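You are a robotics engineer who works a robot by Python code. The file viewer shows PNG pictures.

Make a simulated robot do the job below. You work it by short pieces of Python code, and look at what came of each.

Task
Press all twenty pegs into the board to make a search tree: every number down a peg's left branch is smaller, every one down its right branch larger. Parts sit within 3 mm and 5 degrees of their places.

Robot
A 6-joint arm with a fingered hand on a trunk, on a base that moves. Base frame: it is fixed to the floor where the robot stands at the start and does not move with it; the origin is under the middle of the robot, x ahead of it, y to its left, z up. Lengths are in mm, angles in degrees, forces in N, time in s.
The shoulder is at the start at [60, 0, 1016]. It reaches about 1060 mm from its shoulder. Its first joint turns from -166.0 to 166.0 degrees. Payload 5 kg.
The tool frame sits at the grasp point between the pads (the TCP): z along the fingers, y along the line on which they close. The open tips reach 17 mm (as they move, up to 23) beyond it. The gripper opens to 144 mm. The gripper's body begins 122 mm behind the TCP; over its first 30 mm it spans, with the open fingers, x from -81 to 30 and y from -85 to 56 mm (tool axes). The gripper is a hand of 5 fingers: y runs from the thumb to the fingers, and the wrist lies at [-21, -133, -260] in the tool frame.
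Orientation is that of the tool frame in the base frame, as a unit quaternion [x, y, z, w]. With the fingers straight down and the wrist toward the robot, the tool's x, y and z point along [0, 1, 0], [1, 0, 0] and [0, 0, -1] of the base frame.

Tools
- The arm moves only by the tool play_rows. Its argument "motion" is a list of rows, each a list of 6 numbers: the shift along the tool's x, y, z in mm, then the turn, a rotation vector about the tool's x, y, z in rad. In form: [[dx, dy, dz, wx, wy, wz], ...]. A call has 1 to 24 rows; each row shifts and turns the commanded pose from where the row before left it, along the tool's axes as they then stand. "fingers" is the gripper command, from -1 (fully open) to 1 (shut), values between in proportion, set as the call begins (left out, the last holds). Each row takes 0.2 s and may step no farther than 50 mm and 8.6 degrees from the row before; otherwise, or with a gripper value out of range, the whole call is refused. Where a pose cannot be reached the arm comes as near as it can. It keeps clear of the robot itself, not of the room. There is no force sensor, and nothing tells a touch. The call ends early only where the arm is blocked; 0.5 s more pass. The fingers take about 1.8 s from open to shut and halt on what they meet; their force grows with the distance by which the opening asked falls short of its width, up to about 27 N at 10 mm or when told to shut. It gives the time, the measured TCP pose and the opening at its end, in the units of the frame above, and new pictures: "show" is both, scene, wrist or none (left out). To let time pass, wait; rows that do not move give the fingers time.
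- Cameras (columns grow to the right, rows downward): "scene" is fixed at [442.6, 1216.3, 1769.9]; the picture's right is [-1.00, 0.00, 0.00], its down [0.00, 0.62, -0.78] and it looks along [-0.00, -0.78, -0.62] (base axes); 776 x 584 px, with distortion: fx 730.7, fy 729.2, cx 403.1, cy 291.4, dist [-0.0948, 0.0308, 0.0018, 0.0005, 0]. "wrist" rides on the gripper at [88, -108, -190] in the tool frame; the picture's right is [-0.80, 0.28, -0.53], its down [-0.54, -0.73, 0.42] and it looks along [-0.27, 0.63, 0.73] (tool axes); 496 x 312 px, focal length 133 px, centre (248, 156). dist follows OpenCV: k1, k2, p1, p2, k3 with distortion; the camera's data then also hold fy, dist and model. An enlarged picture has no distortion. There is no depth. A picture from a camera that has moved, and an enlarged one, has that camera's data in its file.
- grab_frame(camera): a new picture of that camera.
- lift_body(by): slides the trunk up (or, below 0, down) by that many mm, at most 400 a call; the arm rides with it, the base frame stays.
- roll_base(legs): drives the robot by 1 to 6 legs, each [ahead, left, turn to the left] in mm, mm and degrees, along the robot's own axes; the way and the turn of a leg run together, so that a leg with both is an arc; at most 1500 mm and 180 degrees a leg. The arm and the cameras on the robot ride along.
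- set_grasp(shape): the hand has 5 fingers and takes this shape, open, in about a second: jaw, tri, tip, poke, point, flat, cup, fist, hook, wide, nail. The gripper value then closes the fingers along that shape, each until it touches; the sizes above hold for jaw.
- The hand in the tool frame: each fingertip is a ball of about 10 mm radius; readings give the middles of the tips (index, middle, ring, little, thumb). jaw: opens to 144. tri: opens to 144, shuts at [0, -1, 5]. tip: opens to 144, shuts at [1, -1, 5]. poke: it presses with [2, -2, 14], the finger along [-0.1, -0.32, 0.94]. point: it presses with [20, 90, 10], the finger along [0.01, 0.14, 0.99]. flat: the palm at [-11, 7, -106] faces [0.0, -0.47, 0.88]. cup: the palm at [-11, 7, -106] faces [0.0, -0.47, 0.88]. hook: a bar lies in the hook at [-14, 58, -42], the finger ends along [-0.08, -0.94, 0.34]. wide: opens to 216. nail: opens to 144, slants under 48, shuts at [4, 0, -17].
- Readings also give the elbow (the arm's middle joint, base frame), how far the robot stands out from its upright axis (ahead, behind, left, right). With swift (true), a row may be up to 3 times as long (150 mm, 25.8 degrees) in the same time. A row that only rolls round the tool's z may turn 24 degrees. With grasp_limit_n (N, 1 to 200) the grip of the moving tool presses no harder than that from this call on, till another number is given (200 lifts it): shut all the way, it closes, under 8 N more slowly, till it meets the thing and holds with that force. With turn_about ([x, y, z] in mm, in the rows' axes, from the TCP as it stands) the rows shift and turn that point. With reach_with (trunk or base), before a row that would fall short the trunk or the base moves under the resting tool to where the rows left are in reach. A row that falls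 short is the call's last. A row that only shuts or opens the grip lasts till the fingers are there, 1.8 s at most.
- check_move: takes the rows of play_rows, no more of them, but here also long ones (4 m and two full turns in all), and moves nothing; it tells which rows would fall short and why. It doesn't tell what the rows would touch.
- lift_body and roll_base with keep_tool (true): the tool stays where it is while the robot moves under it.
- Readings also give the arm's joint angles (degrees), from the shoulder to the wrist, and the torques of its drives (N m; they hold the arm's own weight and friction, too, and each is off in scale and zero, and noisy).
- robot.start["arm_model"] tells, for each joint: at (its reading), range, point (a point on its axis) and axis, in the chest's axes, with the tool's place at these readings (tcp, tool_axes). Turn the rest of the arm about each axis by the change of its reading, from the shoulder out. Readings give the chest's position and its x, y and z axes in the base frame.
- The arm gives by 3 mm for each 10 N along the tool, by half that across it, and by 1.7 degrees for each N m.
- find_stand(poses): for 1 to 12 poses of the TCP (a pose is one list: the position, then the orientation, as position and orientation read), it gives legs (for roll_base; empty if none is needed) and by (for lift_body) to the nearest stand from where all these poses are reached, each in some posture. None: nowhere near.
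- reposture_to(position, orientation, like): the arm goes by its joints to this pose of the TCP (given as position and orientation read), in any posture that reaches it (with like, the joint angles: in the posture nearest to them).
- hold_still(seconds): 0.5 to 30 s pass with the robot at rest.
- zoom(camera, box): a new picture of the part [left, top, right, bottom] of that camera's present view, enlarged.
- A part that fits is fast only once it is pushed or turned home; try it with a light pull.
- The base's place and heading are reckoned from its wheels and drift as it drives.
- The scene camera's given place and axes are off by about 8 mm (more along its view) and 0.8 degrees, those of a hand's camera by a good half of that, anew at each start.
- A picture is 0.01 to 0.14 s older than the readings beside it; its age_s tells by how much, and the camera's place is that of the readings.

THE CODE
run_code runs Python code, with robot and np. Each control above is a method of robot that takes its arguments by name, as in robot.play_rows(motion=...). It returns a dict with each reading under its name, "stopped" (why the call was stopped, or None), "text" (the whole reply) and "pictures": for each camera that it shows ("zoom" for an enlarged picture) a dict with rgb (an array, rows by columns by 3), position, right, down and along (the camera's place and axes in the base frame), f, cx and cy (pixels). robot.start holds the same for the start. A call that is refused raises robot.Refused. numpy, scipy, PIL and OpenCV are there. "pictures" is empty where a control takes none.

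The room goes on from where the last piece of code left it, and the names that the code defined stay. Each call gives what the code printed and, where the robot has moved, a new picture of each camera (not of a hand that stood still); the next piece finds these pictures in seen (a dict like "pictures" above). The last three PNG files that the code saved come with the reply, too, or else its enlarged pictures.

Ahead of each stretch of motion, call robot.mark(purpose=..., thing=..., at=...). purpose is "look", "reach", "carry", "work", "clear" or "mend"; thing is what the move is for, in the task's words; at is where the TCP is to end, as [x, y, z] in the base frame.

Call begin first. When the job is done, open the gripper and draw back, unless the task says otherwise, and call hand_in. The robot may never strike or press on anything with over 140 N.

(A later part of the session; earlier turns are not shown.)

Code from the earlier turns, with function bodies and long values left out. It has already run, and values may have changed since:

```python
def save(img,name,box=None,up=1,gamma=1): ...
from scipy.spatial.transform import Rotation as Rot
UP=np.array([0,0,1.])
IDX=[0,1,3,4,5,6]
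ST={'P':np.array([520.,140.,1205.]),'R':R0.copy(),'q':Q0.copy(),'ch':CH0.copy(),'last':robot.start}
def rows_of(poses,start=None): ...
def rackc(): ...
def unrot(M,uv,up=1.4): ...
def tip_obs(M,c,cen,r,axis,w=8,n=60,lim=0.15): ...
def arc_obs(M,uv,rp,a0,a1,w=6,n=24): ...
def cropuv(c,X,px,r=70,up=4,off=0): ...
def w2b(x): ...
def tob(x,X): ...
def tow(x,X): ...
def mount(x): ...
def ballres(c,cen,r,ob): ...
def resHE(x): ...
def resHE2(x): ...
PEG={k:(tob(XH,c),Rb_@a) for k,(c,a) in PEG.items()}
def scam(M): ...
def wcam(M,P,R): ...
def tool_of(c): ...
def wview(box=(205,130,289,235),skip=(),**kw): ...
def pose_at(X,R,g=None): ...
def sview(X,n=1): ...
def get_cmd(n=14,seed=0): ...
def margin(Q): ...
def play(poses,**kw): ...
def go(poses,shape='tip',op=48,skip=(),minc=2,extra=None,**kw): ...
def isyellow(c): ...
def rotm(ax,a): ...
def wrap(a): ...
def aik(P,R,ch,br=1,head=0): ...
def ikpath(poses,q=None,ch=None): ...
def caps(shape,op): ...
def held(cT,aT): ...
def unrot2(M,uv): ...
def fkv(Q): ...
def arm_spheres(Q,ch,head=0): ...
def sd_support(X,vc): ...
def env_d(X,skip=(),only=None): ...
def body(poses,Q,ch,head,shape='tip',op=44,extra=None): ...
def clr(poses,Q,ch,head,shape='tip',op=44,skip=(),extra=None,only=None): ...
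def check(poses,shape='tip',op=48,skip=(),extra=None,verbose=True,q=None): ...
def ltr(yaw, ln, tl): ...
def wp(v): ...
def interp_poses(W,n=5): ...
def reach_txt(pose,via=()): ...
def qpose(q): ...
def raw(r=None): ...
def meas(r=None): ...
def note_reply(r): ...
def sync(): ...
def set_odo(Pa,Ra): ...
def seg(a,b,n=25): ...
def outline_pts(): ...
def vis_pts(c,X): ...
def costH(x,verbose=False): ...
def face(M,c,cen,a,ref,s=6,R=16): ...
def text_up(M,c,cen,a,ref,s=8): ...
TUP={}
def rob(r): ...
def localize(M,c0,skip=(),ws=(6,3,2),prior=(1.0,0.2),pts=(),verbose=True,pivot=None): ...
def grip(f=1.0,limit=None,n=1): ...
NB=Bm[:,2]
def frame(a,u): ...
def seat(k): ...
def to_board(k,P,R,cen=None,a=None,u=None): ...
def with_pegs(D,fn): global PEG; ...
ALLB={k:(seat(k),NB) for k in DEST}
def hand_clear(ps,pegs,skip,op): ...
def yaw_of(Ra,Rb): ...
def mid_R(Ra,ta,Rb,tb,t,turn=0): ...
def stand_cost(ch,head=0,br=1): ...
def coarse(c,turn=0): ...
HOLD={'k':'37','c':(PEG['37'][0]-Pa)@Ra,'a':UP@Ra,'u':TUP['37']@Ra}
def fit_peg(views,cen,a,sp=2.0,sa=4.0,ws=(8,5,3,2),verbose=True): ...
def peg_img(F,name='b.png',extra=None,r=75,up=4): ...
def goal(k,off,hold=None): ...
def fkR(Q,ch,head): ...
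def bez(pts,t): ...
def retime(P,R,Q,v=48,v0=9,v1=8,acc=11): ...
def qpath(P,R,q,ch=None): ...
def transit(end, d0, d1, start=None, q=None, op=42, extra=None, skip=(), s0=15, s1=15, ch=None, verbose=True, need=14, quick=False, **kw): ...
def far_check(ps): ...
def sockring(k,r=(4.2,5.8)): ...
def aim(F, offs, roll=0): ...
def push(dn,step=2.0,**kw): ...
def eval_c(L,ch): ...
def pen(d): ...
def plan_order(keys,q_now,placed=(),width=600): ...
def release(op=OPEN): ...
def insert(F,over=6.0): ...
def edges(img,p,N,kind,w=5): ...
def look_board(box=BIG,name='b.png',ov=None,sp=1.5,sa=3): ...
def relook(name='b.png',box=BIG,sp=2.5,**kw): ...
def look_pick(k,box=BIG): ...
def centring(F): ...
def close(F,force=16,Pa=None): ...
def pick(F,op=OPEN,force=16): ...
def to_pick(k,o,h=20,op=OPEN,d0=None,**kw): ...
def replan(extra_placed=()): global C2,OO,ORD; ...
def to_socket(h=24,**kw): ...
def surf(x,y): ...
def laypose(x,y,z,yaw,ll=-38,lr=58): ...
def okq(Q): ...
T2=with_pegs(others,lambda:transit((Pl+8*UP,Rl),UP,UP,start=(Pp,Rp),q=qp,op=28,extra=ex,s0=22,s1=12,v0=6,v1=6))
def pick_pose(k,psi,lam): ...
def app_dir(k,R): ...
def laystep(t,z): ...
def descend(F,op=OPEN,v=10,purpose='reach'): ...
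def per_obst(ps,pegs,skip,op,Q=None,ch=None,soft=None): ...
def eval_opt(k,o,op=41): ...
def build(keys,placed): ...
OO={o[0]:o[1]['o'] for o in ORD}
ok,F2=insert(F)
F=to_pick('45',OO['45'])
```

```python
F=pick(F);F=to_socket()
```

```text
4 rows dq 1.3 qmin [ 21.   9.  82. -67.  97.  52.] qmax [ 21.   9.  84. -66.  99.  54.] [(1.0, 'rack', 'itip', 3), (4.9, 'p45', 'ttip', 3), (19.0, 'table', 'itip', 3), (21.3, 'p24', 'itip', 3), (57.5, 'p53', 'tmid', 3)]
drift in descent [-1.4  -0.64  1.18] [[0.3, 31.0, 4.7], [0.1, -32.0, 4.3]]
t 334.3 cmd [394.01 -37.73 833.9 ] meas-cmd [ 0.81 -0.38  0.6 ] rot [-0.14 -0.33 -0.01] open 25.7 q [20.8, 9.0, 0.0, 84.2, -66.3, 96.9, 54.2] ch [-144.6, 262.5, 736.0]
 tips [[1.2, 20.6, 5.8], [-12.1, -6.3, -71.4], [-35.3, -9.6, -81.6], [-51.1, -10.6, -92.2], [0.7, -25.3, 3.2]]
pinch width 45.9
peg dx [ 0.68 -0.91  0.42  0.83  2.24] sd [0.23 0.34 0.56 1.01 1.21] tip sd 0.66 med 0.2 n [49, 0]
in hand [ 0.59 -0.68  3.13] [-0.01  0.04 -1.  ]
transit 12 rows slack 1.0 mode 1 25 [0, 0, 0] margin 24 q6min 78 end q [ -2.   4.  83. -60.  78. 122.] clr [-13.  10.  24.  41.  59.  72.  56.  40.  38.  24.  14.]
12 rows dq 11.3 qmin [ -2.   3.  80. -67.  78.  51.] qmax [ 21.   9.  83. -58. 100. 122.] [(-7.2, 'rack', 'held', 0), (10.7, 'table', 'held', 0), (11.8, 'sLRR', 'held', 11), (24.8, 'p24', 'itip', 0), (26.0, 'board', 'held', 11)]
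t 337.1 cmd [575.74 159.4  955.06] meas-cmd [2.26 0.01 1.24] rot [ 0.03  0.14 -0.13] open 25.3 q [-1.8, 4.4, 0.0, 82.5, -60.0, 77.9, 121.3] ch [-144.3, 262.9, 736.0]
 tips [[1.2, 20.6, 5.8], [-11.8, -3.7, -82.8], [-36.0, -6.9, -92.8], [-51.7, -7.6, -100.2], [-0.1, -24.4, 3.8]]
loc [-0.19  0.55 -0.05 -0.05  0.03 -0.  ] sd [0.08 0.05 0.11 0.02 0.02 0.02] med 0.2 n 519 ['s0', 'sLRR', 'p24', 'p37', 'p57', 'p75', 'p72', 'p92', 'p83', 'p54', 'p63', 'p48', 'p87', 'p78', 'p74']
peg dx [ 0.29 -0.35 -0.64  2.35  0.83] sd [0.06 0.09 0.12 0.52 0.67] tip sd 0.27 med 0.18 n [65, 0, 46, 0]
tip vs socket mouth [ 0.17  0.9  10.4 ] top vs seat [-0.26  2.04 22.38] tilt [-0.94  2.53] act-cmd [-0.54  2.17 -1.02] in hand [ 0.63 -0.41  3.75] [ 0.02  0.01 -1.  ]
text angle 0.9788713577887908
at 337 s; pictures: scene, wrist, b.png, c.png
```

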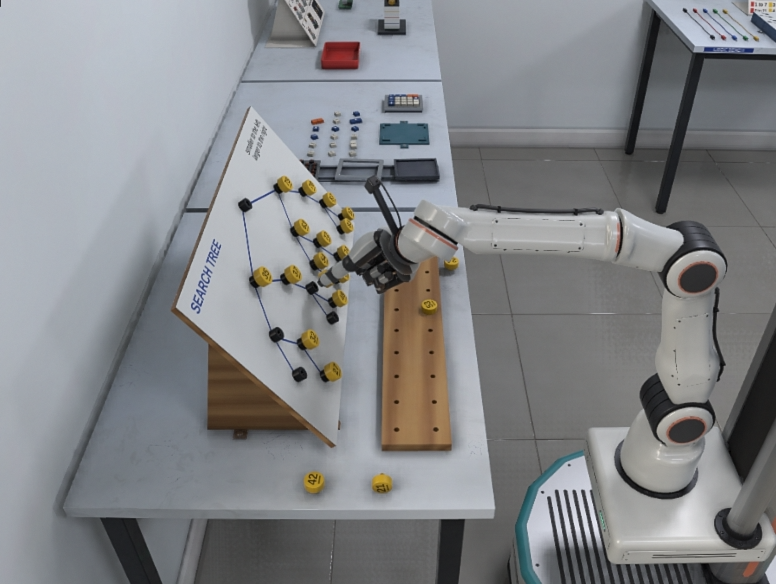

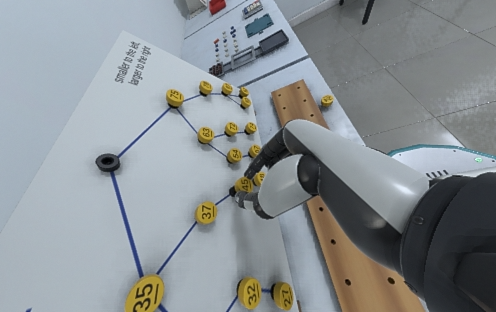

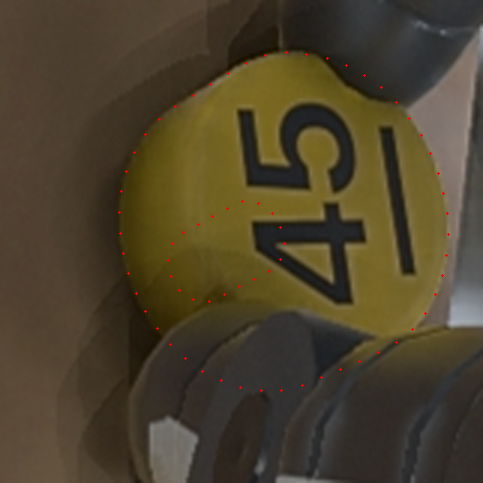

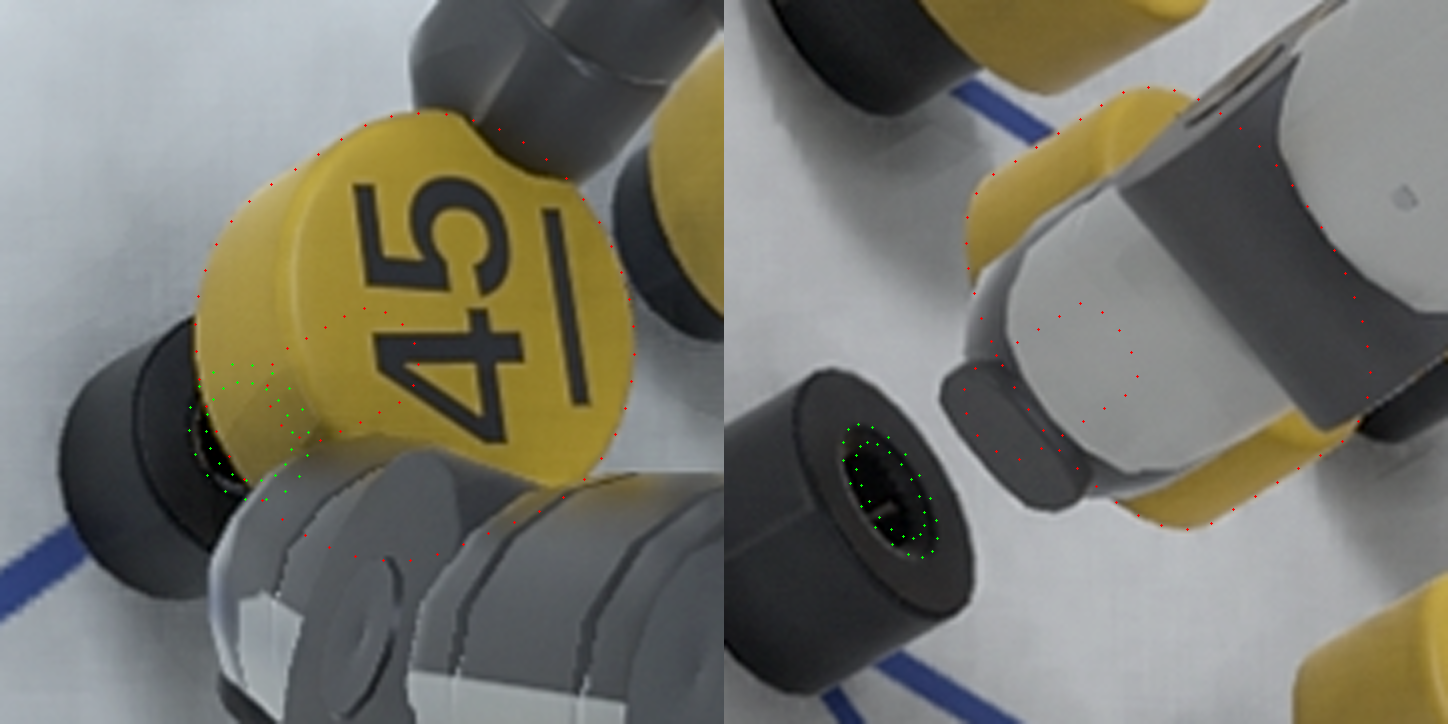

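```python
ok,F2=insert(F);assert ok
release();F=to_pick('42',OO['42'])
```

```text
14 rows dq 4.9 qmin [ -1.   3.  84. -58.  72. 126.] qmax [ -1.   6.  86. -58.  73. 127.] [(11.5, 'board', 'itip', 9), (18.4, 'p54', 'idip', 9), (22.0, 'p48', 'itip', 9), (22.6, 'p37', 'tmid', 9), (30.0, 'sRLL', 'idip', 9)]
t 340.0 cmd [591.92 159.31 940.99] meas-cmd [ 2.78 -0.8  -0.49] rot [-0.02 -0.21 -0.14] open 25.3 q [-1.1, 5.3, 0.0, 84.4, -57.9, 71.8, 126.7] ch [-144.2, 262.9, 735.9]
 tips [[0.2, 20.9, 6.3], [-11.8, -3.7, -82.8], [-36.2, -6.6, -93.3], [-51.7, -7.6, -100.2], [1.4, -24.6, 3.9]]
loc [ 0.59  1.4   1.17  0.1  -0.03 -0.02] sd [0.09 0.07 0.14 0.03 0.03 0.02] med 0.21 n 436 ['p37', 'p57', 'p75', 'p72', 'p92', 'p83', 'p54', 'p63', 'p48', 'p87', 'p78', 'p74']
peg dx [-0.25  0.05 -0.13  0.38  0.65] sd [0.07 0.1  0.14 0.61 0.73] tip sd 0.27 med 0.34 n [67, 0, 49, 0]
tip vs socket mouth [  0.11   0.11 -12.13] top vs seat [-0.17  0.09 -0.13] tilt [-0.61 -0.04] act-cmd [-0.56  2.49 -2.38] in hand [ 0.39 -0.42  3.61] [ 0.02 -0.01 -1.  ]
45 SEATED
option ((12.5, 'table', 30.1, 'board'), (10.3, 'p45', 10.7, 'board'), array([-34.,  42.,  42., -77., 104.,   0.]), array([  -5.,   -6.,  125., -145.,   52.,  113.]))
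transit 21 rows slack 1.0 mode 1 95 [-160, 0, 0] margin 14 q6min 72 end q [-34.  43.  36. -79. 107.  -4.] clr [  4.  24.  58.  87. 104.  85.  63.  43.  16.  32.  13.]
21 rows dq 9.6 qmin [-34.  -7.  32. -81.  73.  -6.] qmax [ -1.  44.  90. -58. 111. 126.] [(7.9, 'p45', 'ttip', 0), (11.4, 'p42', 'itip', 20), (16.0, 'board', 'itip', 16), (21.3, 'sLRR', 'ttip', 0), (22.2, 'p48', 'itip', 0)]
t 346.6 cmd [586.14 516.57 843.83] meas-cmd [1.8  0.75 1.67] rot [-0.06 -0.2   0.12] open 40.1 q [-33.9, 43.2, 0.0, 35.9, -79.2, 107.5, -4.5] ch [-144.1, 263.8, 736.2]
 tips [[-0.3, 30.7, 6.3], [-12.6, -5.4, -66.9], [-35.1, -9.9, -78.1], [-52.5, -12.6, -87.9], [0.4, -32.1, 4.4]]
loc [ 0.67 -0.31  0.51  0.07  0.03  0.01] sd [0.07 0.18 0.13 0.02 0.05 0.02] med 0.28 n 390 ['sLLL', 'sLRRL', 'p42', 'p21', 'p57', 'p72', 'p92', 'p83', 'p54', 'p48', 'p87', 'p27', 'p78', 'p32', 'p74', 'p45']
peg dx [ 0.08  0.14  0.16  0.05 -0.2 ] sd [0.07 0.16 0.15 0.4  0.35] tip sd 0.25 med 0.2 n [90, 8, 43, 0]
act-cmd [2.46 0.44 2.18] [ 0.01 -0.17  0.12]
at 347 s; pictures: scene, wrist, b.png, a.png
```

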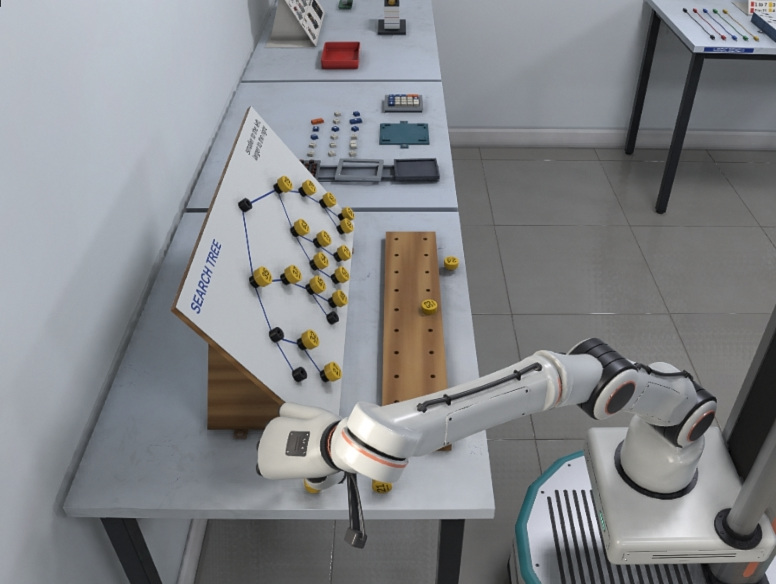

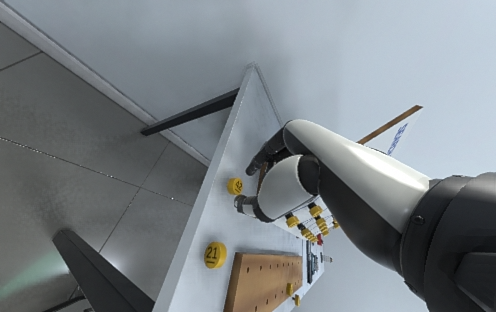

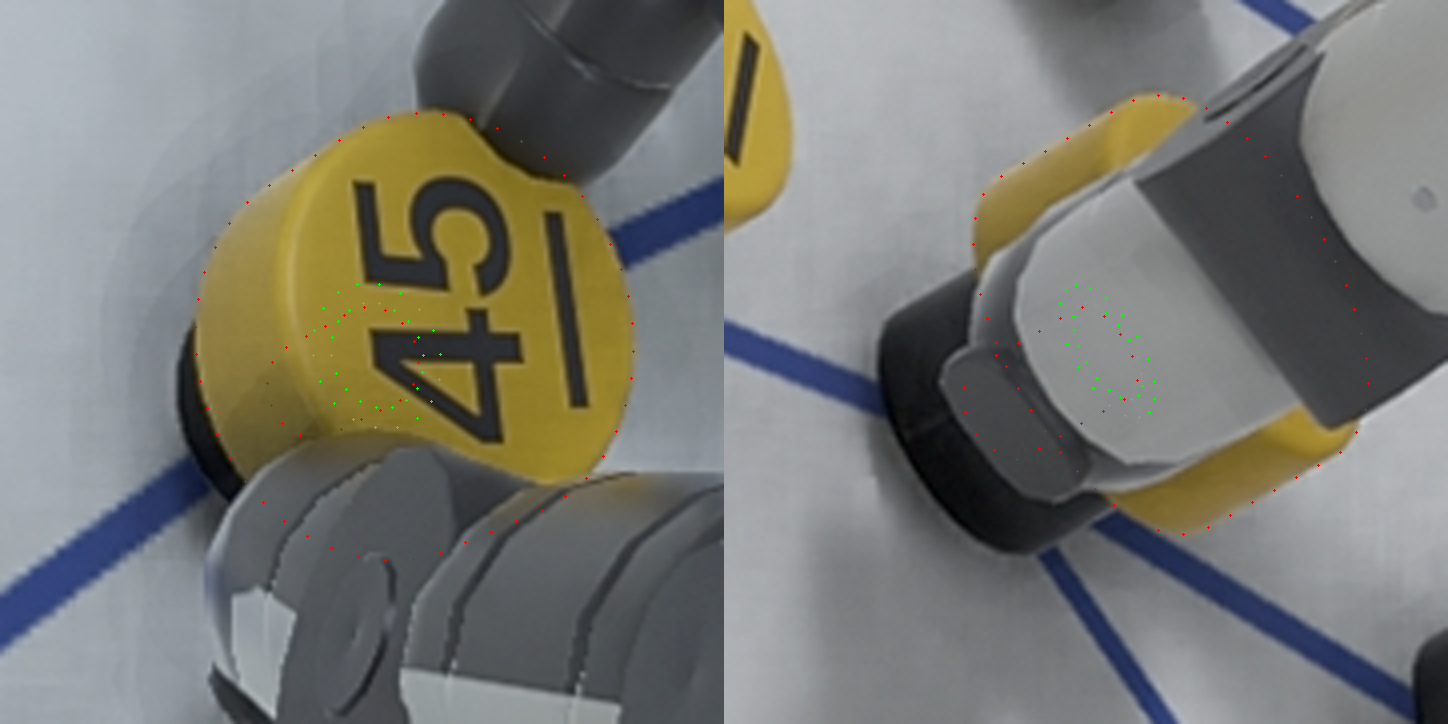

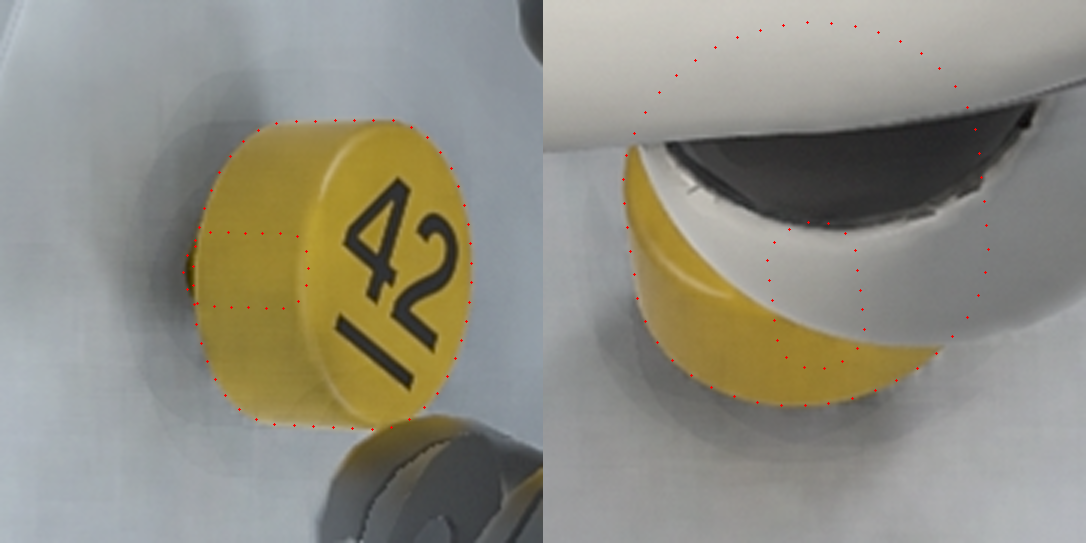

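```python
F=pick(F);F=to_socket(need=20)
```

```text
4 rows dq 3.5 qmin [-34.  41.  39. -78. 103.  -2.] qmax [-34.  42.  44. -77. 106.   2.] [(4.5, 'p42', 'itip', 2), (7.3, 'table', 'itip', 3), (29.7, 'board', 'l2', 2), (40.1, 'p21', 'tmid', 3), (85.8, 'sLLL', 'l2', 0)]
drift in descent [-0.24 -0.76  0.58] [[-0.3, 30.7, 6.3], [0.4, -32.1, 4.4]]
loc [ 0.68  0.27  0.08  0.05 -0.05  0.07] sd [0.07 0.21 0.13 0.02 0.05 0.02] med 0.28 n 330 ['sLRRL', 'p42', 'p21', 'p57', 'p72', 'p92', 'p83', 'p54', 'p48', 'p87', 'p27', 'p32', 'p74', 'p45']
peg dx [ 0.28 -0.32 -0.17  0.07 -0.17] sd [0.16 0.34 0.24 0.4  0.35] tip sd 0.43 med 0.23 n [93, 9, 10, 0]
act-cmd [2.25 0.25 2.34] [ 0.09 -0.2   0.1 ]
off the planned pinch (tool axes) [-0.27 -0.18 -0.02]
t 350.0 cmd [583.68 516.13 821.64] meas-cmd [ 1.56 -0.02  2.16] rot [ 0.04 -0.15  0.02] open 27.9 q [-34.0, 40.4, 0.0, 43.6, -77.1, 102.7, 1.4] ch [-144.1, 263.8, 736.2]
 tips [[1.1, 22.8, 4.3], [-12.2, -4.6, -79.3], [-35.3, -8.6, -91.8], [-51.2, -8.9, -98.1], [0.5, -23.7, 4.2]]
pinch width 46.5
peg dx [-0.29  0.83  0.11  0.19  1.52] sd [0.2  0.29 0.49 0.36 0.43] tip sd 0.58 med 0.16 n [70, 10]
in hand [-3.04  1.17 -0.05] [-0.5   0.03 -0.86]
transit 15 rows slack 1.0 mode 0 55 [-160, 0, 0] margin 7 q6min 53 end q [  -5.  -10.  128. -145.   53.  113.] clr [-3. 24. 28. 21. 54. 56. 65. 64. 57. 31. 14.]
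15 rows dq 12.9 qmin [ -39.  -14.   39. -145.   53.   -3.] qmax [ -5.  42. 130. -78. 107. 113.] [(3.2, 'table', 'held', 0), (11.8, 'sLRRL', 'held', 14), (13.9, 'board', 'itip', 4), (20.8, 'p48', 'held', 14), (26.8, 'p45', 'itip', 14)]
t 353.7 cmd [542.63 186.07 899.83] meas-cmd [ 1.18 -1.24  1.67] rot [ 0.17 -0.02 -0.03] open 27.6 q [-5.2, -9.7, 0.0, 127.8, -144.6, 53.0, 112.8] ch [-143.5, 262.5, 735.7]
 tips [[1.1, 22.8, 4.3], [-12.5, -3.2, -83.9], [-35.9, -5.9, -93.7], [-53.0, -6.9, -100.0], [-0.6, -22.9, 4.4]]
loc [ 0.34  0.33 -0.62  0.   -0.1  -0.02] sd [0.08 0.04 0.05 0.01 0.03 0.02] med 0.29 n 431 ['s0', 'sLL', 'sLLL', 'sLRRL', 'p37', 'p35', 'p92', 'p83', 'p54', 'p63', 'p27', 'p32', 'p74', 'p45']
peg dx [-0.32  0.41  0.38 -0.22 -0.23] sd [0.05 0.08 0.05 0.25 0.21] tip sd 0.1 med 0.23 n [70, 11, 69, 15]
tip vs socket mouth [ 0.41  1.98 11.84] top vs seat [ 0.54  1.82 23.84] tilt [ 0.29 -0.34] act-cmd [ 0.93  1.73 -0.64] in hand [-2.93  1.24 -0.66] [-0.51  0.02 -0.86]
text angle 0.975390248318351
at 354 s; pictures: scene, wrist, a.png, b.png, c.png
```

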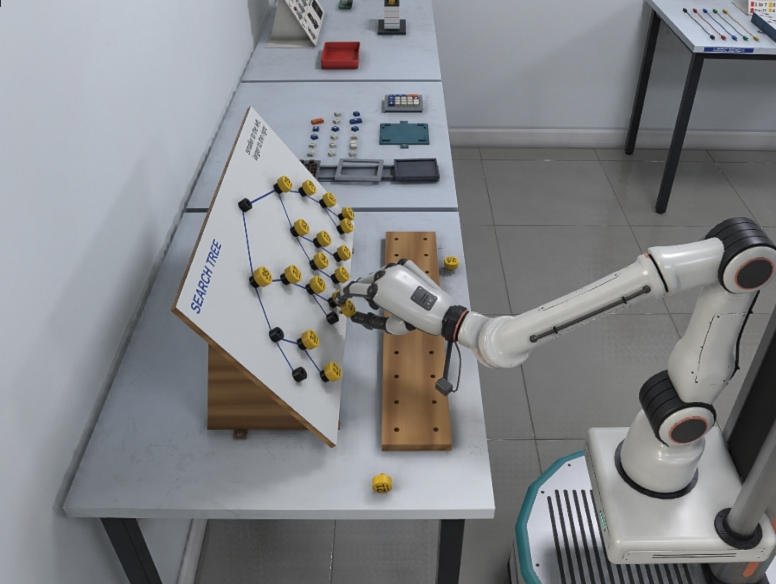

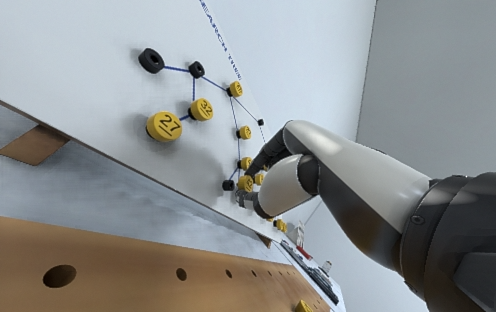

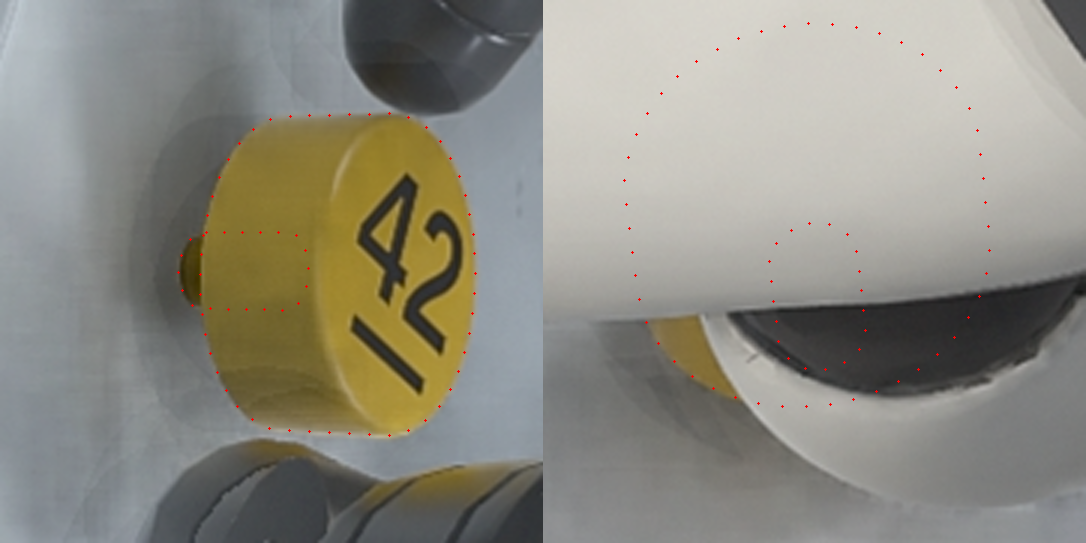

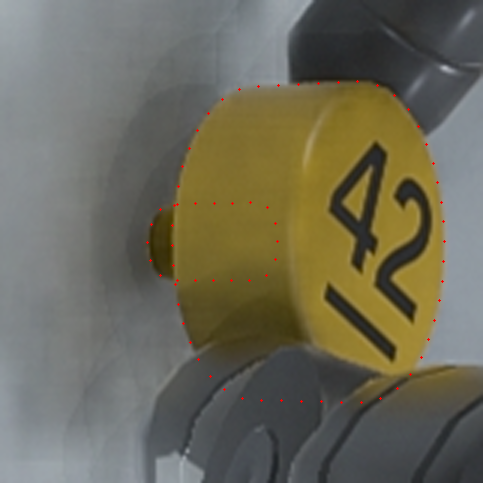

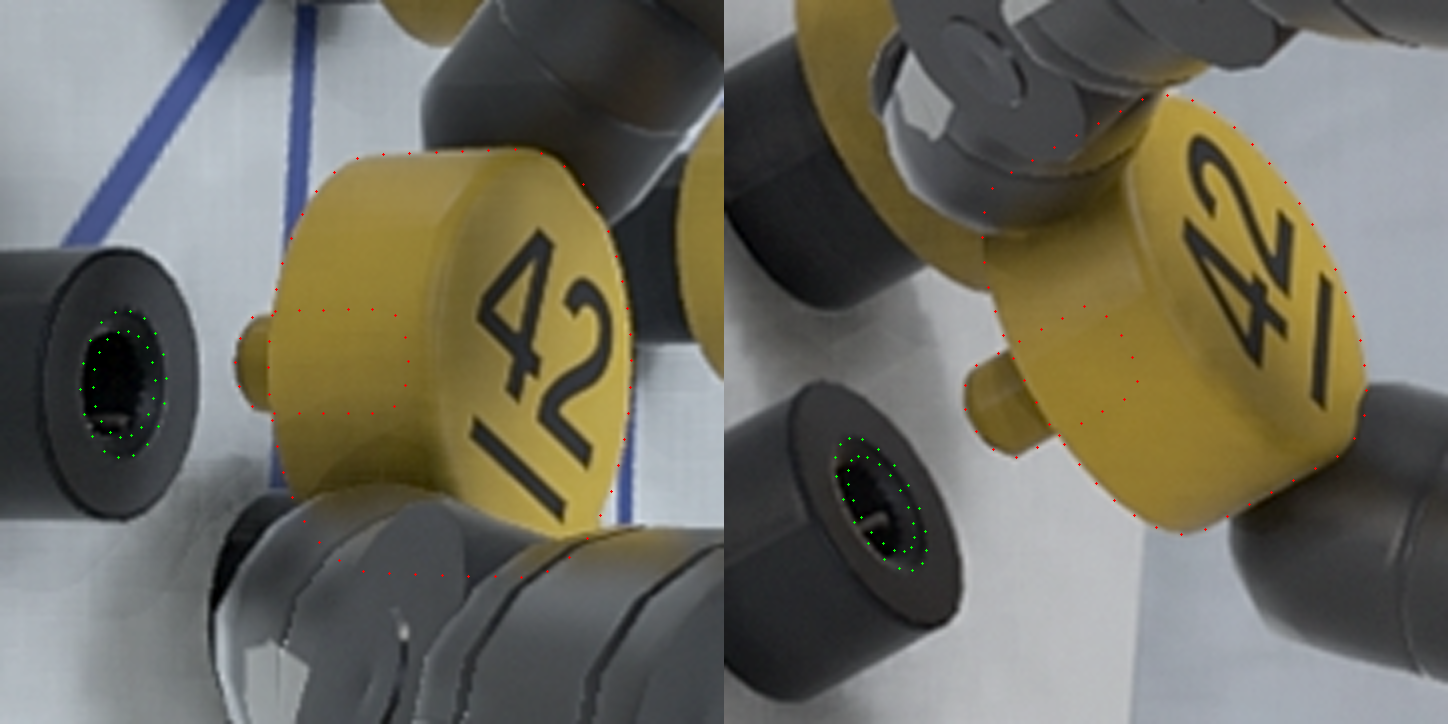

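```python
ok,F2=insert(F);assert ok
release()
for o in((1,60),(1,63),(2,65),(3,68)):
    pb=to_board('21',*pick_pose('21',*o));print(o,eval_opt('21',o))
Ms,csx=sview(PEG['21'][0]);Fq=fit_peg([(Ms,csx)],*PEG['21'],sp=1,sa=2);print(text_up(Ms,csx,*PEG['21'],UP),TUP['21']);save(Ms['rgb'],'a.png')
```

```text
14 rows dq 1.5 qmin [  -6.   -9.  125. -145.   54.  111.] qmax [  -6.   -4.  127. -143.   56.  113.] [(5.9, 'board', 'ttip', 9), (15.3, 'p45', 'idip', 9), (24.2, 'sLRR', 'idip', 9), (24.3, 'p48', 'itip', 6), (29.4, 'sLRRR', 'itip', 9)]
t 356.7 cmd [560.16 186.85 885.4 ] meas-cmd [ 2.55 -0.93  2.  ] rot [ 0.03 -0.39 -0.03] open 27.3 q [-5.6, -5.4, 0.0, 125.6, -145.3, 55.3, 113.6] ch [-143.2, 262.4, 735.7]
 tips [[0.7, 21.4, 4.9], [-12.5, -3.2, -83.9], [-35.9, -5.9, -93.7], [-53.0, -6.9, -100.0], [1.5, -23.5, 4.0]]
loc [ 0.17 -0.13 -1.36 -0.03  0.05  0.06] sd [0.1  0.04 0.04 0.01 0.03 0.02] med 0.32 n 351 ['s0', 'sLL', 'sLLL', 'p37', 'p35', 'p92', 'p83', 'p54', 'p48', 'p27', 'p32', 'p74', 'p45']
peg dx [-0.06  0.16 -0.34  0.18 -0.22] sd [0.05 0.1  0.06 0.26 0.21] tip sd 0.13 med 0.2 n [65, 1, 77, 0]
tip vs socket mouth [ -0.08   0.09 -12.16] top vs seat [ 0.    0.07 -0.16] tilt [ 0.19 -0.04] act-cmd [ 1.1   2.07 -1.86] in hand [-2.77  0.93 -0.58] [-0.51  0.03 -0.86]
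42 SEATED
(1, 60) ((7.5, 'table', 68.8, 'rack'), (10.9, 'p32', 11.2, 'board'), array([ -47.,   30.,   72., -100.,  109.,   -3.]), array([   5.,   -0.,  118.,  128.,   51., -136.]))
(1, 63) ((7.6, 'table', 68.8, 'rack'), (11.2, 'board', 15.2, 'p32'), array([ -48.,   32.,   72., -103.,  111.,   -5.]), array([   3.,   -2.,  119.,  133.,   47., -139.]))
(2, 65) ((6.4, 'table', 68.8, 'rack'), (11.1, 'board', 18.2, 'p32'), array([ -48.,   33.,   71., -105.,  112.,   -7.]), array([   3.,   -2.,  119.,  135.,   45., -141.]))
(3, 68) ((4.7, 'table', 68.8, 'rack'), (11.1, 'board', 22.5, 'p32'), array([ -48.,   34.,   70., -107.,  114.,  -10.]), array([   1.,   -3.,  119.,  138.,   41., -144.]))
peg dx [-0.06 -0.32 -0.49 -0.34  0.33] sd [0.05 0.55 0.74 0.27 0.28] tip sd 0.79 med 0.15 n [93, 10]
[ 0.99  0.01 -0.15] [ 0.99  0.01 -0.15]
at 358 s; pictures: scene, wrist, b.png, a.png
```

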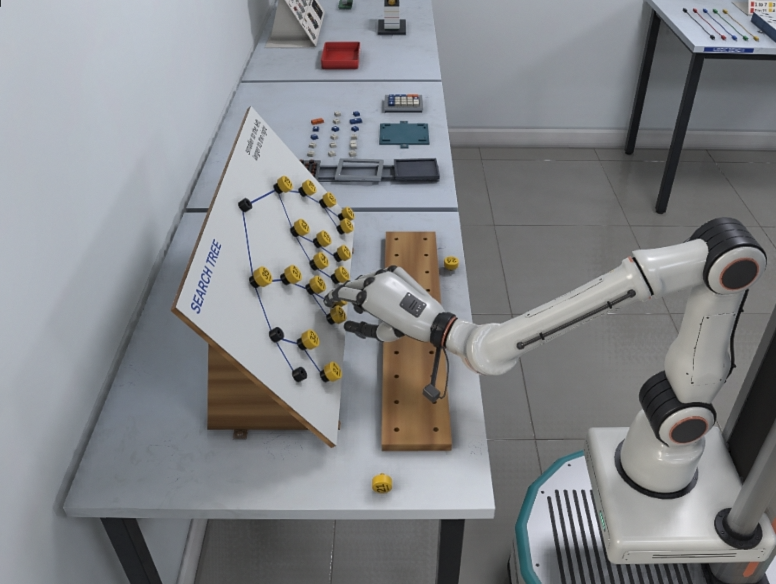

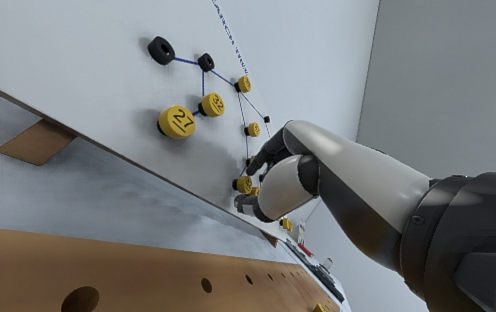

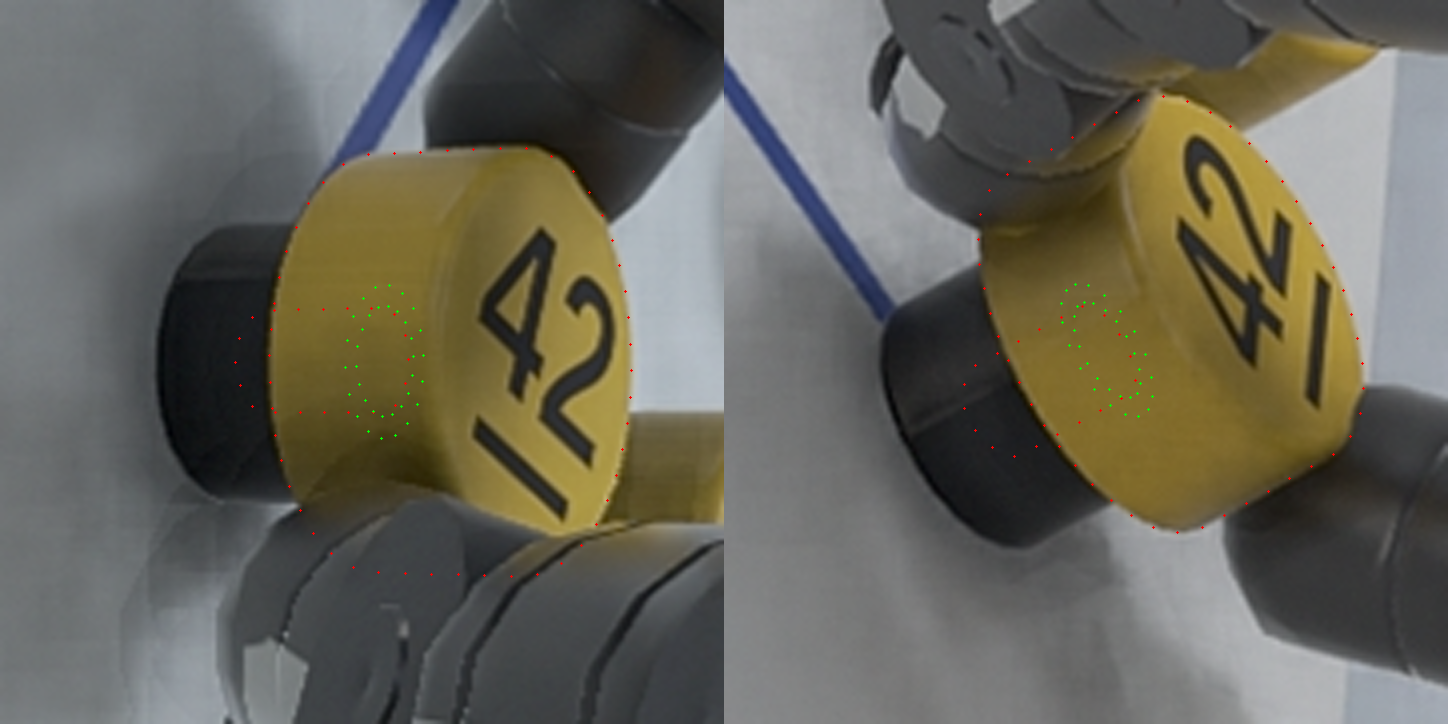

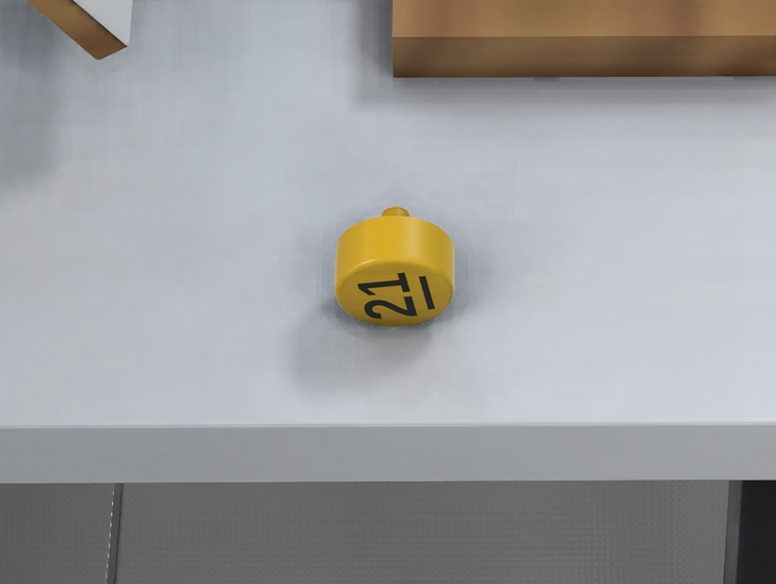

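```python
o=(1,63);P1,R1=pick_pose('21',*o);pb=to_board('21',P1,R1);cen,a=PEG['21'];ex=held((cen-P1)@R1,a@R1);q1=aik(P1,R1,ST['ch'],1,ST['head'])[0]
T2=with_pegs({j:v for j,v in PEG.items() if j!='21'},lambda:transit((pb[0]+24*NB,pb[1]),app_dir('21',R1),NB,start=(P1,R1),q=q1,op=28,extra=ex,s0=20,s1=6,v0=6,v1=9,acc=10,need=18))
if T2: print(T2['Q'][::3][:,IDX].round());print(np.array([p[0] for p in T2['ps']])[::3])
```

```text
Traceback (most recent call last):
  File "code151", line 2, in <module>
    T2=with_pegs({j:v for j,v in PEG.items() if j!='21'},lambda:transit((pb[0]+24*NB,pb[1]),app_dir('21',R1),NB,start=(P1,R1),q=q1,op=28,extra=ex,s0=20,s1=6,v0=6,v1=9,acc=10,need=18))
  File "code62", line 11, in with_pegs
    try: return fn()
                ~~^^
  File "code151", line 2, in <lambda>
    T2=with_pegs({j:v for j,v in PEG.items() if j!='21'},lambda:transit((pb[0]+24*NB,pb[1]),app_dir('21',R1),NB,start=(P1,R1),q=q1,op=28,extra=ex,s0=20,s1=6,v0=6,v1=9,acc=10,need=18))
                                                                                            ~~~~~~~^^^^^^^^^
  File "code110", line 10, in app_dir
    if k in RIM: d=UP+0.25*PEG[k][1]
                           ~~~^^^
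KeyError: '21'
at 358 s; pictures: none, as the robot has not moved
```

```python
d=app_dir('21',R1);print('21' in PEG)
T2=with_pegs({j:v for j,v in PEG.items() if j!='21'},lambda:transit((pb[0]+24*NB,pb[1]),d,NB,start=(P1,R1),q=q1,op=28,extra=ex,s0=20,s1=6,v0=6,v1=9,acc=10,need=18))
if T2: print(T2['Q'][::3][:,IDX].round());print(np.array([p[0] for p in T2['ps']])[::3])
```

```text
True
no path
at 358 s; pictures: none, as the robot has not moved
```

```python
def transit2(end,d0,d1,start=None,q=None,op=42,extra=None,s0=20,s1=6,need=16,N=1500,seed=0,**kw):
    rng=np.random.default_rng(seed);P0,Ra_=start or (ST['P'],ST['R']);q=ST['q'] if q is None else q;ch=ST['ch'];P1,Rb_=end
    A=P0+d0*s0;Bq=P1+d1*s1;q1=aik(P1,Rb_,ch,1,ST['head'])[0];t=np.linspace(0,1,48);sm=0.6*(3*t*t-2*t**3)+0.4*t;rv=Rot.from_matrix(Ra_.T@Rb_).as_rotvec()
    def make(x):
        Pm_=bez([A,A+d0*x[0],(A+Bq)/2+x[2:5],Bq+d1*x[1],Bq],t);s=np.clip(sm+x[8]*np.sin(np.pi*sm)/np.pi,0,1)
        Ro=Rot.from_rotvec(np.radians(x[5:8])*np.sin(np.pi*s)[:,None]).as_matrix()@Ra_@Rot.from_rotvec(rv*s[:,None]).as_matrix()
        P=np.vstack([P0+(A-P0)*np.array([0,.33,.66])[:,None],Pm_,Bq+(P1-Bq)*np.array([.33,.66,1])[:,None]]);R=np.concatenate([[Ra_]*3,Ro,[Rb_]*3]);return P,R,qpath(P,R,q,ch)
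    def cost(x,full=False):
        P,R,Q=make(x);dr=np.degrees(np.linalg.norm(Rot.from_matrix(np.swapaxes(R[:-1],1,2)@R[1:]).as_rotvec(),axis=1));dp=np.linalg.norm(np.diff(P,axis=0),axis=1)
        c=np.maximum.reduce([dp,dr*5.75,np.abs(np.diff(Q,axis=0)).max(1)*3.2]).sum()+0.5*dp.sum()+2*dr.sum()+20*max(0,12-margin(Q))+20*max(0,25-Q[:,3].min())+25*max(0,18-Q[:,5].min())
        if c>lim[0] and not full: return c
        X,rad,Nn=body(list(zip(P[::2],R[::2])),Q[::2],ch,ST['head'],op=op,extra=extra);D=env_d(X.reshape(-1,3));dm=np.min([(v.reshape(X.shape[:2])-rad).min(1) for v in D.values()],0)
        e0=np.linalg.norm(P-P0,axis=1)[::2];e1=np.linalg.norm(P-P1,axis=1)[::2]
        req=np.minimum.reduce([np.full(len(e0),need),min(dm[:2].min(),6)-1.0+0.25*np.maximum(0,e0-s0-8),min(dm[-2:].min(),6)-1.0+0.25*np.maximum(0,e1-s1-8)]);sl=(dm-req).min()
        return (c,sl,dm) if full else c+60*max(0,-sl)
    lim=[1e9];sc=np.array([30,30,80,80,80,25,25,25,0.3]);xb=None
    for i in range(N):
        x=np.array([45,40,0,0,60,0,0,0,0.])+sc*rng.normal(size=9) if i<N//3 else xb+sc*rng.normal(size=9)*(0.25 if i<2*N//3 else 0.08)
        x[:2]=np.clip(x[:2],20,120);x[8]=np.clip(x[8],-0.7,0.7);c=cost(x)
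        if c<lim[0]: lim[0]=c;xb=x
    P,R,Q=make(xb);c,sl,dm=cost(xb,True);ps,L=retime(P,R,Q,**kw)
    print('transit2',len(ps),'rows slack',round(sl,1),'x',xb.round(1),'margin',round(margin(Q)),'q6min',round(Q[:,5].min()),'end q',Q[-1,IDX].round(),'clr',dm[::2].round())
    return dict(ps=ps,slack=sl,cost=c,q=Q[-1],Q=Q)
T2=with_pegs({j:v for j,v in PEG.items() if j!='21'},lambda:transit2((pb[0]+24*NB,pb[1]),d,NB,start=(P1,R1),q=q1,op=28,extra=ex,v0=6,v1=9,acc=10,need=18))
print(T2['Q'][::4][:,IDX].round());print(np.array([p[0] for p in T2['ps']])[::3])
```

```text
transit2 22 rows slack 1.0 x [  20.    27.6   97.1 -128.4   70.4   -6.4   15.2   14.5   -0.4] margin 12 q6min 26 end q [   3.   -6.  121.  132.   46. -137.] clr [-2. 20. 31. 47. 33. 25. 24. 17. 16. 21. 25. 25. 22. 14.]
[[ -48.   32.   72. -103.  111.   -5.]
 [ -48.   31.   69. -104.  112.   -8.]
 [ -47.   28.   72. -100.  106.   -6.]
 [ -44.   22.   76.  -94.   97.   -4.]
 [ -40.   17.   79.  -86.   86.   -4.]
 [ -34.   11.   81.  -74.   75.   -6.]
 [ -27.    7.   82.  -58.   64.  -12.]
 [ -18.    4.   82.  -38.   55.  -20.]
 [ -10.    1.   85.  -15.   46.  -29.]
 [  -3.   -3.   92.   13.   36.  -40.]
 [   2.   -7.  103.   53.   27.  -65.]
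 [   4.   -9.  113.  101.   29. -105.]
 [   4.   -8.  119.  126.   40. -130.]
 [   3.   -6.  121.  132.   46. -137.]]
[[478.98 521.08 822.93]
 [505.07 488.87 870.53]
 [550.83 416.41 923.68]
 [566.66 385.2  950.13]
 [568.81 377.45 959.85]
 [568.13 377.64 961.89]
 [568.35 380.49 960.29]
 [577.4  382.17 952.81]]
at 358 s; pictures: none, as the robot has not moved
```

```python
T2=with_pegs({j:v for j,v in PEG.items() if j!='21'},lambda:transit2((pb[0]+24*NB,pb[1]),d,NB,start=(P1,R1),q=q1,op=28,extra=ex,v0=6,v1=9,acc=10,need=30,N=2400));assert T2['slack']>-2
print(T2['Q'][::4][:,IDX].round());print(np.array([p[0] for p in T2['ps']])[::3])
F=to_pick('21',(1,63),need=20)
```

```text
transit2 22 rows slack 1.0 x [ 24.8  21.9  17.  -60.1  -4.1  -4.7  17.1  17.   -0.6] margin 12 q6min 27 end q [   3.   -6.  121.  132.   46. -137.] clr [-2. 20. 29. 38. 46. 36. 32. 33. 35. 27. 27. 25. 21. 14.]
[[ -48.   32.   72. -103.  111.   -5.]
 [ -48.   32.   69. -104.  113.   -8.]
 [ -47.   29.   71. -102.  109.   -7.]
 [ -46.   25.   74.  -98.  103.   -5.]
 [ -43.   20.   78.  -92.   95.   -4.]
 [ -39.   14.   82.  -84.   85.   -4.]
 [ -34.    9.   84.  -71.   73.   -6.]
 [ -26.    4.   86.  -52.   61.  -14.]
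 [ -16.    0.   87.  -27.   51.  -25.]
 [  -7.   -3.   91.    2.   42.  -37.]
 [  -0.   -7.  101.   39.   31.  -56.]
 [   3.   -9.  111.   90.   28.  -96.]
 [   4.   -8.  119.  124.   39. -128.]
 [   3.   -6.  121.  132.   46. -137.]]
[[478.98 521.08 822.95]
 [499.77 485.19 869.35]
 [528.98 429.76 905.99]
 [545.58 402.62 930.44]
 [555.86 389.82 945.97]
 [561.76 384.96 953.38]
 [567.76 382.51 957.35]
 [577.4  382.17 952.81]]
option ((7.6, 'table', 68.8, 'rack'), (11.2, 'board', 15.2, 'p32'), array([ -48.,   32.,   72., -103.,  111.,   -5.]), array([   3.,   -2.,  119.,  133.,   47., -139.]))
transit 13 rows slack 0.1 mode 1 25 [0, 0, 0] margin 10 q6min 53 end q [ -48.   32.   67. -105.  114.  -10.] clr [ 4. 11. 18. 41. 31. 20. 43. 44. 29. 25. 19.]
13 rows dq 15.0 qmin [ -48.  -11.   67. -144.   53.  -10.] qmax [  -6.   32.  127. -103.  114.  112.] [(4.9, 'p42', 'itip', 0), (15.3, 'p45', 'itip', 0), (17.0, 'sLRRL', 'itip', 0), (17.2, 'p21', 'itip', 12), (20.4, 'p27', 'itip', 5)]
t 361.2 cmd [478.86 526.97 846.3 ] meas-cmd [ 1.69 -0.82  1.1 ] rot [ 0.08  0.04 -0.06] open 41.7 q [-47.8, 31.8, 0.0, 67.3, -104.7, 113.7, -10.1] ch [-143.1, 264.4, 737.1]
 tips [[0.3, 30.7, 6.6], [-11.7, -5.2, -68.4], [-35.1, -10.4, -78.8], [-52.1, -11.6, -88.5], [0.1, -31.7, 4.6]]
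loc [ 0.63  0.06  1.   -0.07  0.02 -0.02] sd [0.26 0.52 0.14 0.02 0.05 0.02] med 0.24 n 223 ['p53', 'p21', 'p57', 'p92', 'p83', 'p87', 'p27', 'p74']
peg dx [-0.02  0.04  0.01  0.39  0.97] sd [0.19 0.38 0.08 0.8  1.21] tip sd 0.48 med 0.15 n [92, 5, 0, 0]
act-cmd [ 2.32 -0.75  2.1 ] [ 0.01  0.06 -0.08]
at 361 s; pictures: scene, wrist, a.png
```

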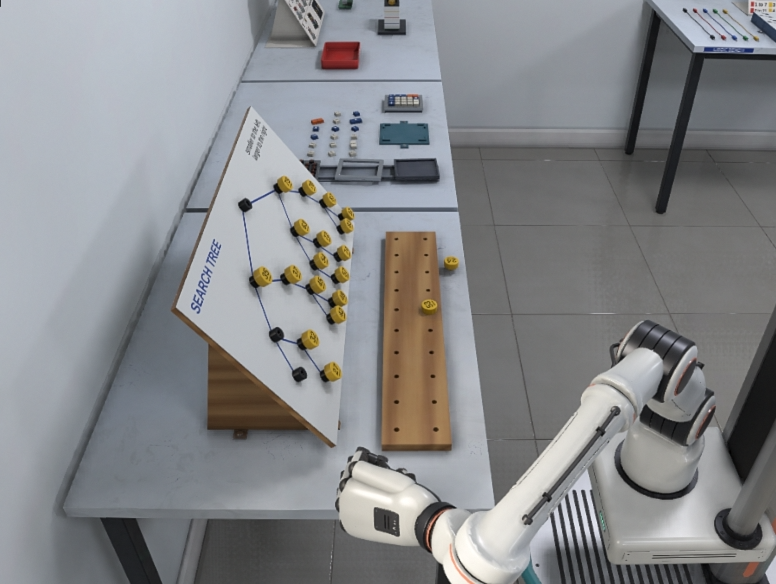

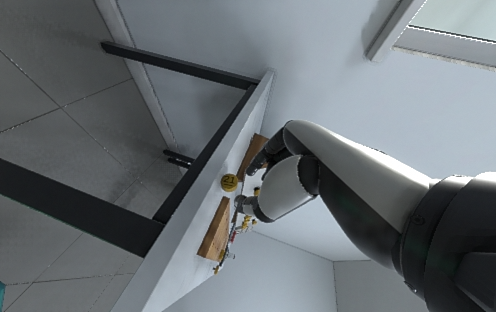

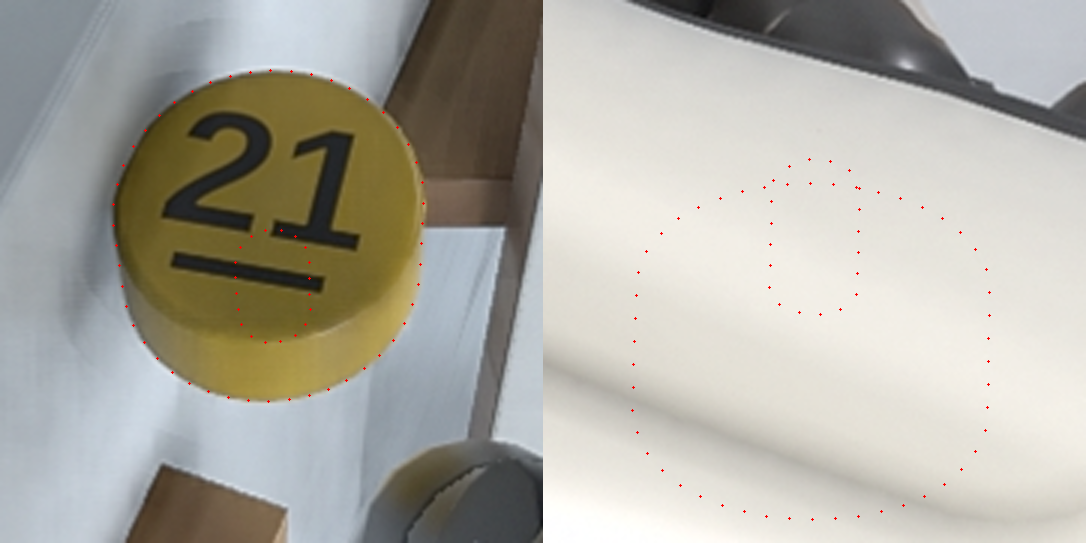

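```python
F=pick(F)
k='21';ex=held(HOLD['c'],HOLD['a']);hov=goal(k,24)
T=transit2(hov,HOLD['d'],NB,op=28,extra=ex,v0=6,v1=9,acc=10,v=42,need=30,N=2400);print(T['slack'],far_check(T['ps']))
print(T['Q'][::4][:,IDX].round());print(np.array([p[0] for p in T['ps']])[::3]);check(T['ps'],op=28,extra=ex)
print(robot.check_move(motion=rows_of(T['ps'][:24]))['text'][:600])
```

```text
5 rows dq 1.9 qmin [ -48.   31.   69. -104.  111.   -8.] qmax [ -48.   32.   73. -103.  113.   -4.] [(2.5, 'table', 'itip', 4), (4.6, 'p21', 'itip', 3), (69.5, 'rack', 'ttip', 4), (71.7, 'board', 'itip', 3), (124.9, 'suppL', 'itip', 4)]
drift in descent [ 0.47 -0.41  1.19] [[0.3, 30.7, 6.6], [0.1, -31.7, 4.6]]
loc [ 0.11  0.1   0.47 -0.03 -0.04 -0.01] sd [0.33 0.6  0.1  0.02 0.06 0.03] med 0.29 n 199 ['p53', 'p21', 'p57', 'p92', 'p83', 'p87', 'p74']
peg dx [-0.06  0.16  0.04 -0.01 -0.03] sd [0.25 0.43 0.06 0.83 1.35] tip sd 0.47 med 0.33 n [80, 4, 0, 0]
act-cmd [ 2.28 -1.13  2.75] [ 0.06 -0.   -0.08]
off the planned pinch (tool axes) [-0.75 -0.07  0.04]
t 364.6 cmd [476.68 520.39 815.11] meas-cmd [ 2.06 -1.23  2.09] rot [ 0.01 -0.11 -0.16] open 26.9 q [-47.5, 31.1, 0.0, 72.7, -103.0, 110.7, -4.2] ch [-143.2, 264.3, 737.1]
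 tips [[1.0, 21.7, 6.2], [-11.8, -5.6, -81.7], [-34.6, -7.9, -91.5], [-51.4, -8.6, -98.4], [-0.1, -23.8, 4.6]]
pinch width 45.5
peg dx [-0.26  0.31  0.07  0.16 -0.6 ] sd [0.28 0.43 0.59 0.72 0.82] tip sd 0.36 med 0.35 n [57, 9]
in hand [ 3.43  0.32 -0.2 ] [ 0.49 -0.01 -0.87]
transit2 24 rows slack 1.0 x [  29.5   20.    83.1 -143.3   46.8   -5.1   16.1   14.1   -0.4] margin 12 q6min 26 end q [   4.   -6.  121.  131.   45. -136.] clr [-4. 18. 30. 45. 34. 24. 23. 18. 13. 18. 22. 22. 20. 14.]
1.0 True
[[ -48.   31.   73. -103.  111.   -4.]
 [ -48.   31.   70. -103.  112.   -7.]
 [ -47.   27.   73. -100.  106.   -5.]
 [ -44.   22.   77.  -94.   98.   -4.]
 [ -39.   16.   80.  -86.   87.   -3.]
 [ -34.   11.   82.  -74.   75.   -5.]
 [ -26.    6.   83.  -58.   64.  -11.]
 [ -18.    3.   83.  -38.   55.  -20.]
 [ -10.    1.   86.  -15.   47.  -29.]
 [  -3.   -3.   93.   12.   37.  -40.]
 [   2.   -7.  103.   51.   28.  -63.]
 [   4.   -9.  113.   99.   28. -103.]
 [   4.   -8.  119.  125.   39. -128.]
 [   4.   -6.  121.  131.   45. -136.]]
[[476.65 521.82 820.79]
 [501.16 487.47 868.7 ]
 [542.38 417.48 911.64]
 [561.   385.05 936.42]
 [567.27 374.91 949.89]
 [568.46 374.61 955.44]
 [568.71 376.93 957.75]
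 [570.43 381.11 957.26]]
24 rows dq 12.9 qmin [ -48.   -9.   70. -104.   26. -136.] qmax [  4.  31. 121. 131. 112.  -3.] [(1.6, 'table', 'held', 0), (11.8, 'sLLL', 'held', 23), (23.3, 'board', 'idip', 6), (34.2, 'p27', 'held', 9), (39.9, 'p32', 'l2', 23)]
every row is in reach
fingertips at the last pose, as now bent (base frame): [[590.0, 369.0, 970.0], [513.0, 317.0, 983.0], [512.0, 293.0, 977.0], [513.0, 275.0, 973.0], [562.0, 373.0, 934.0]]
at 365 s; pictures: scene, wrist, a.png, b.png
```

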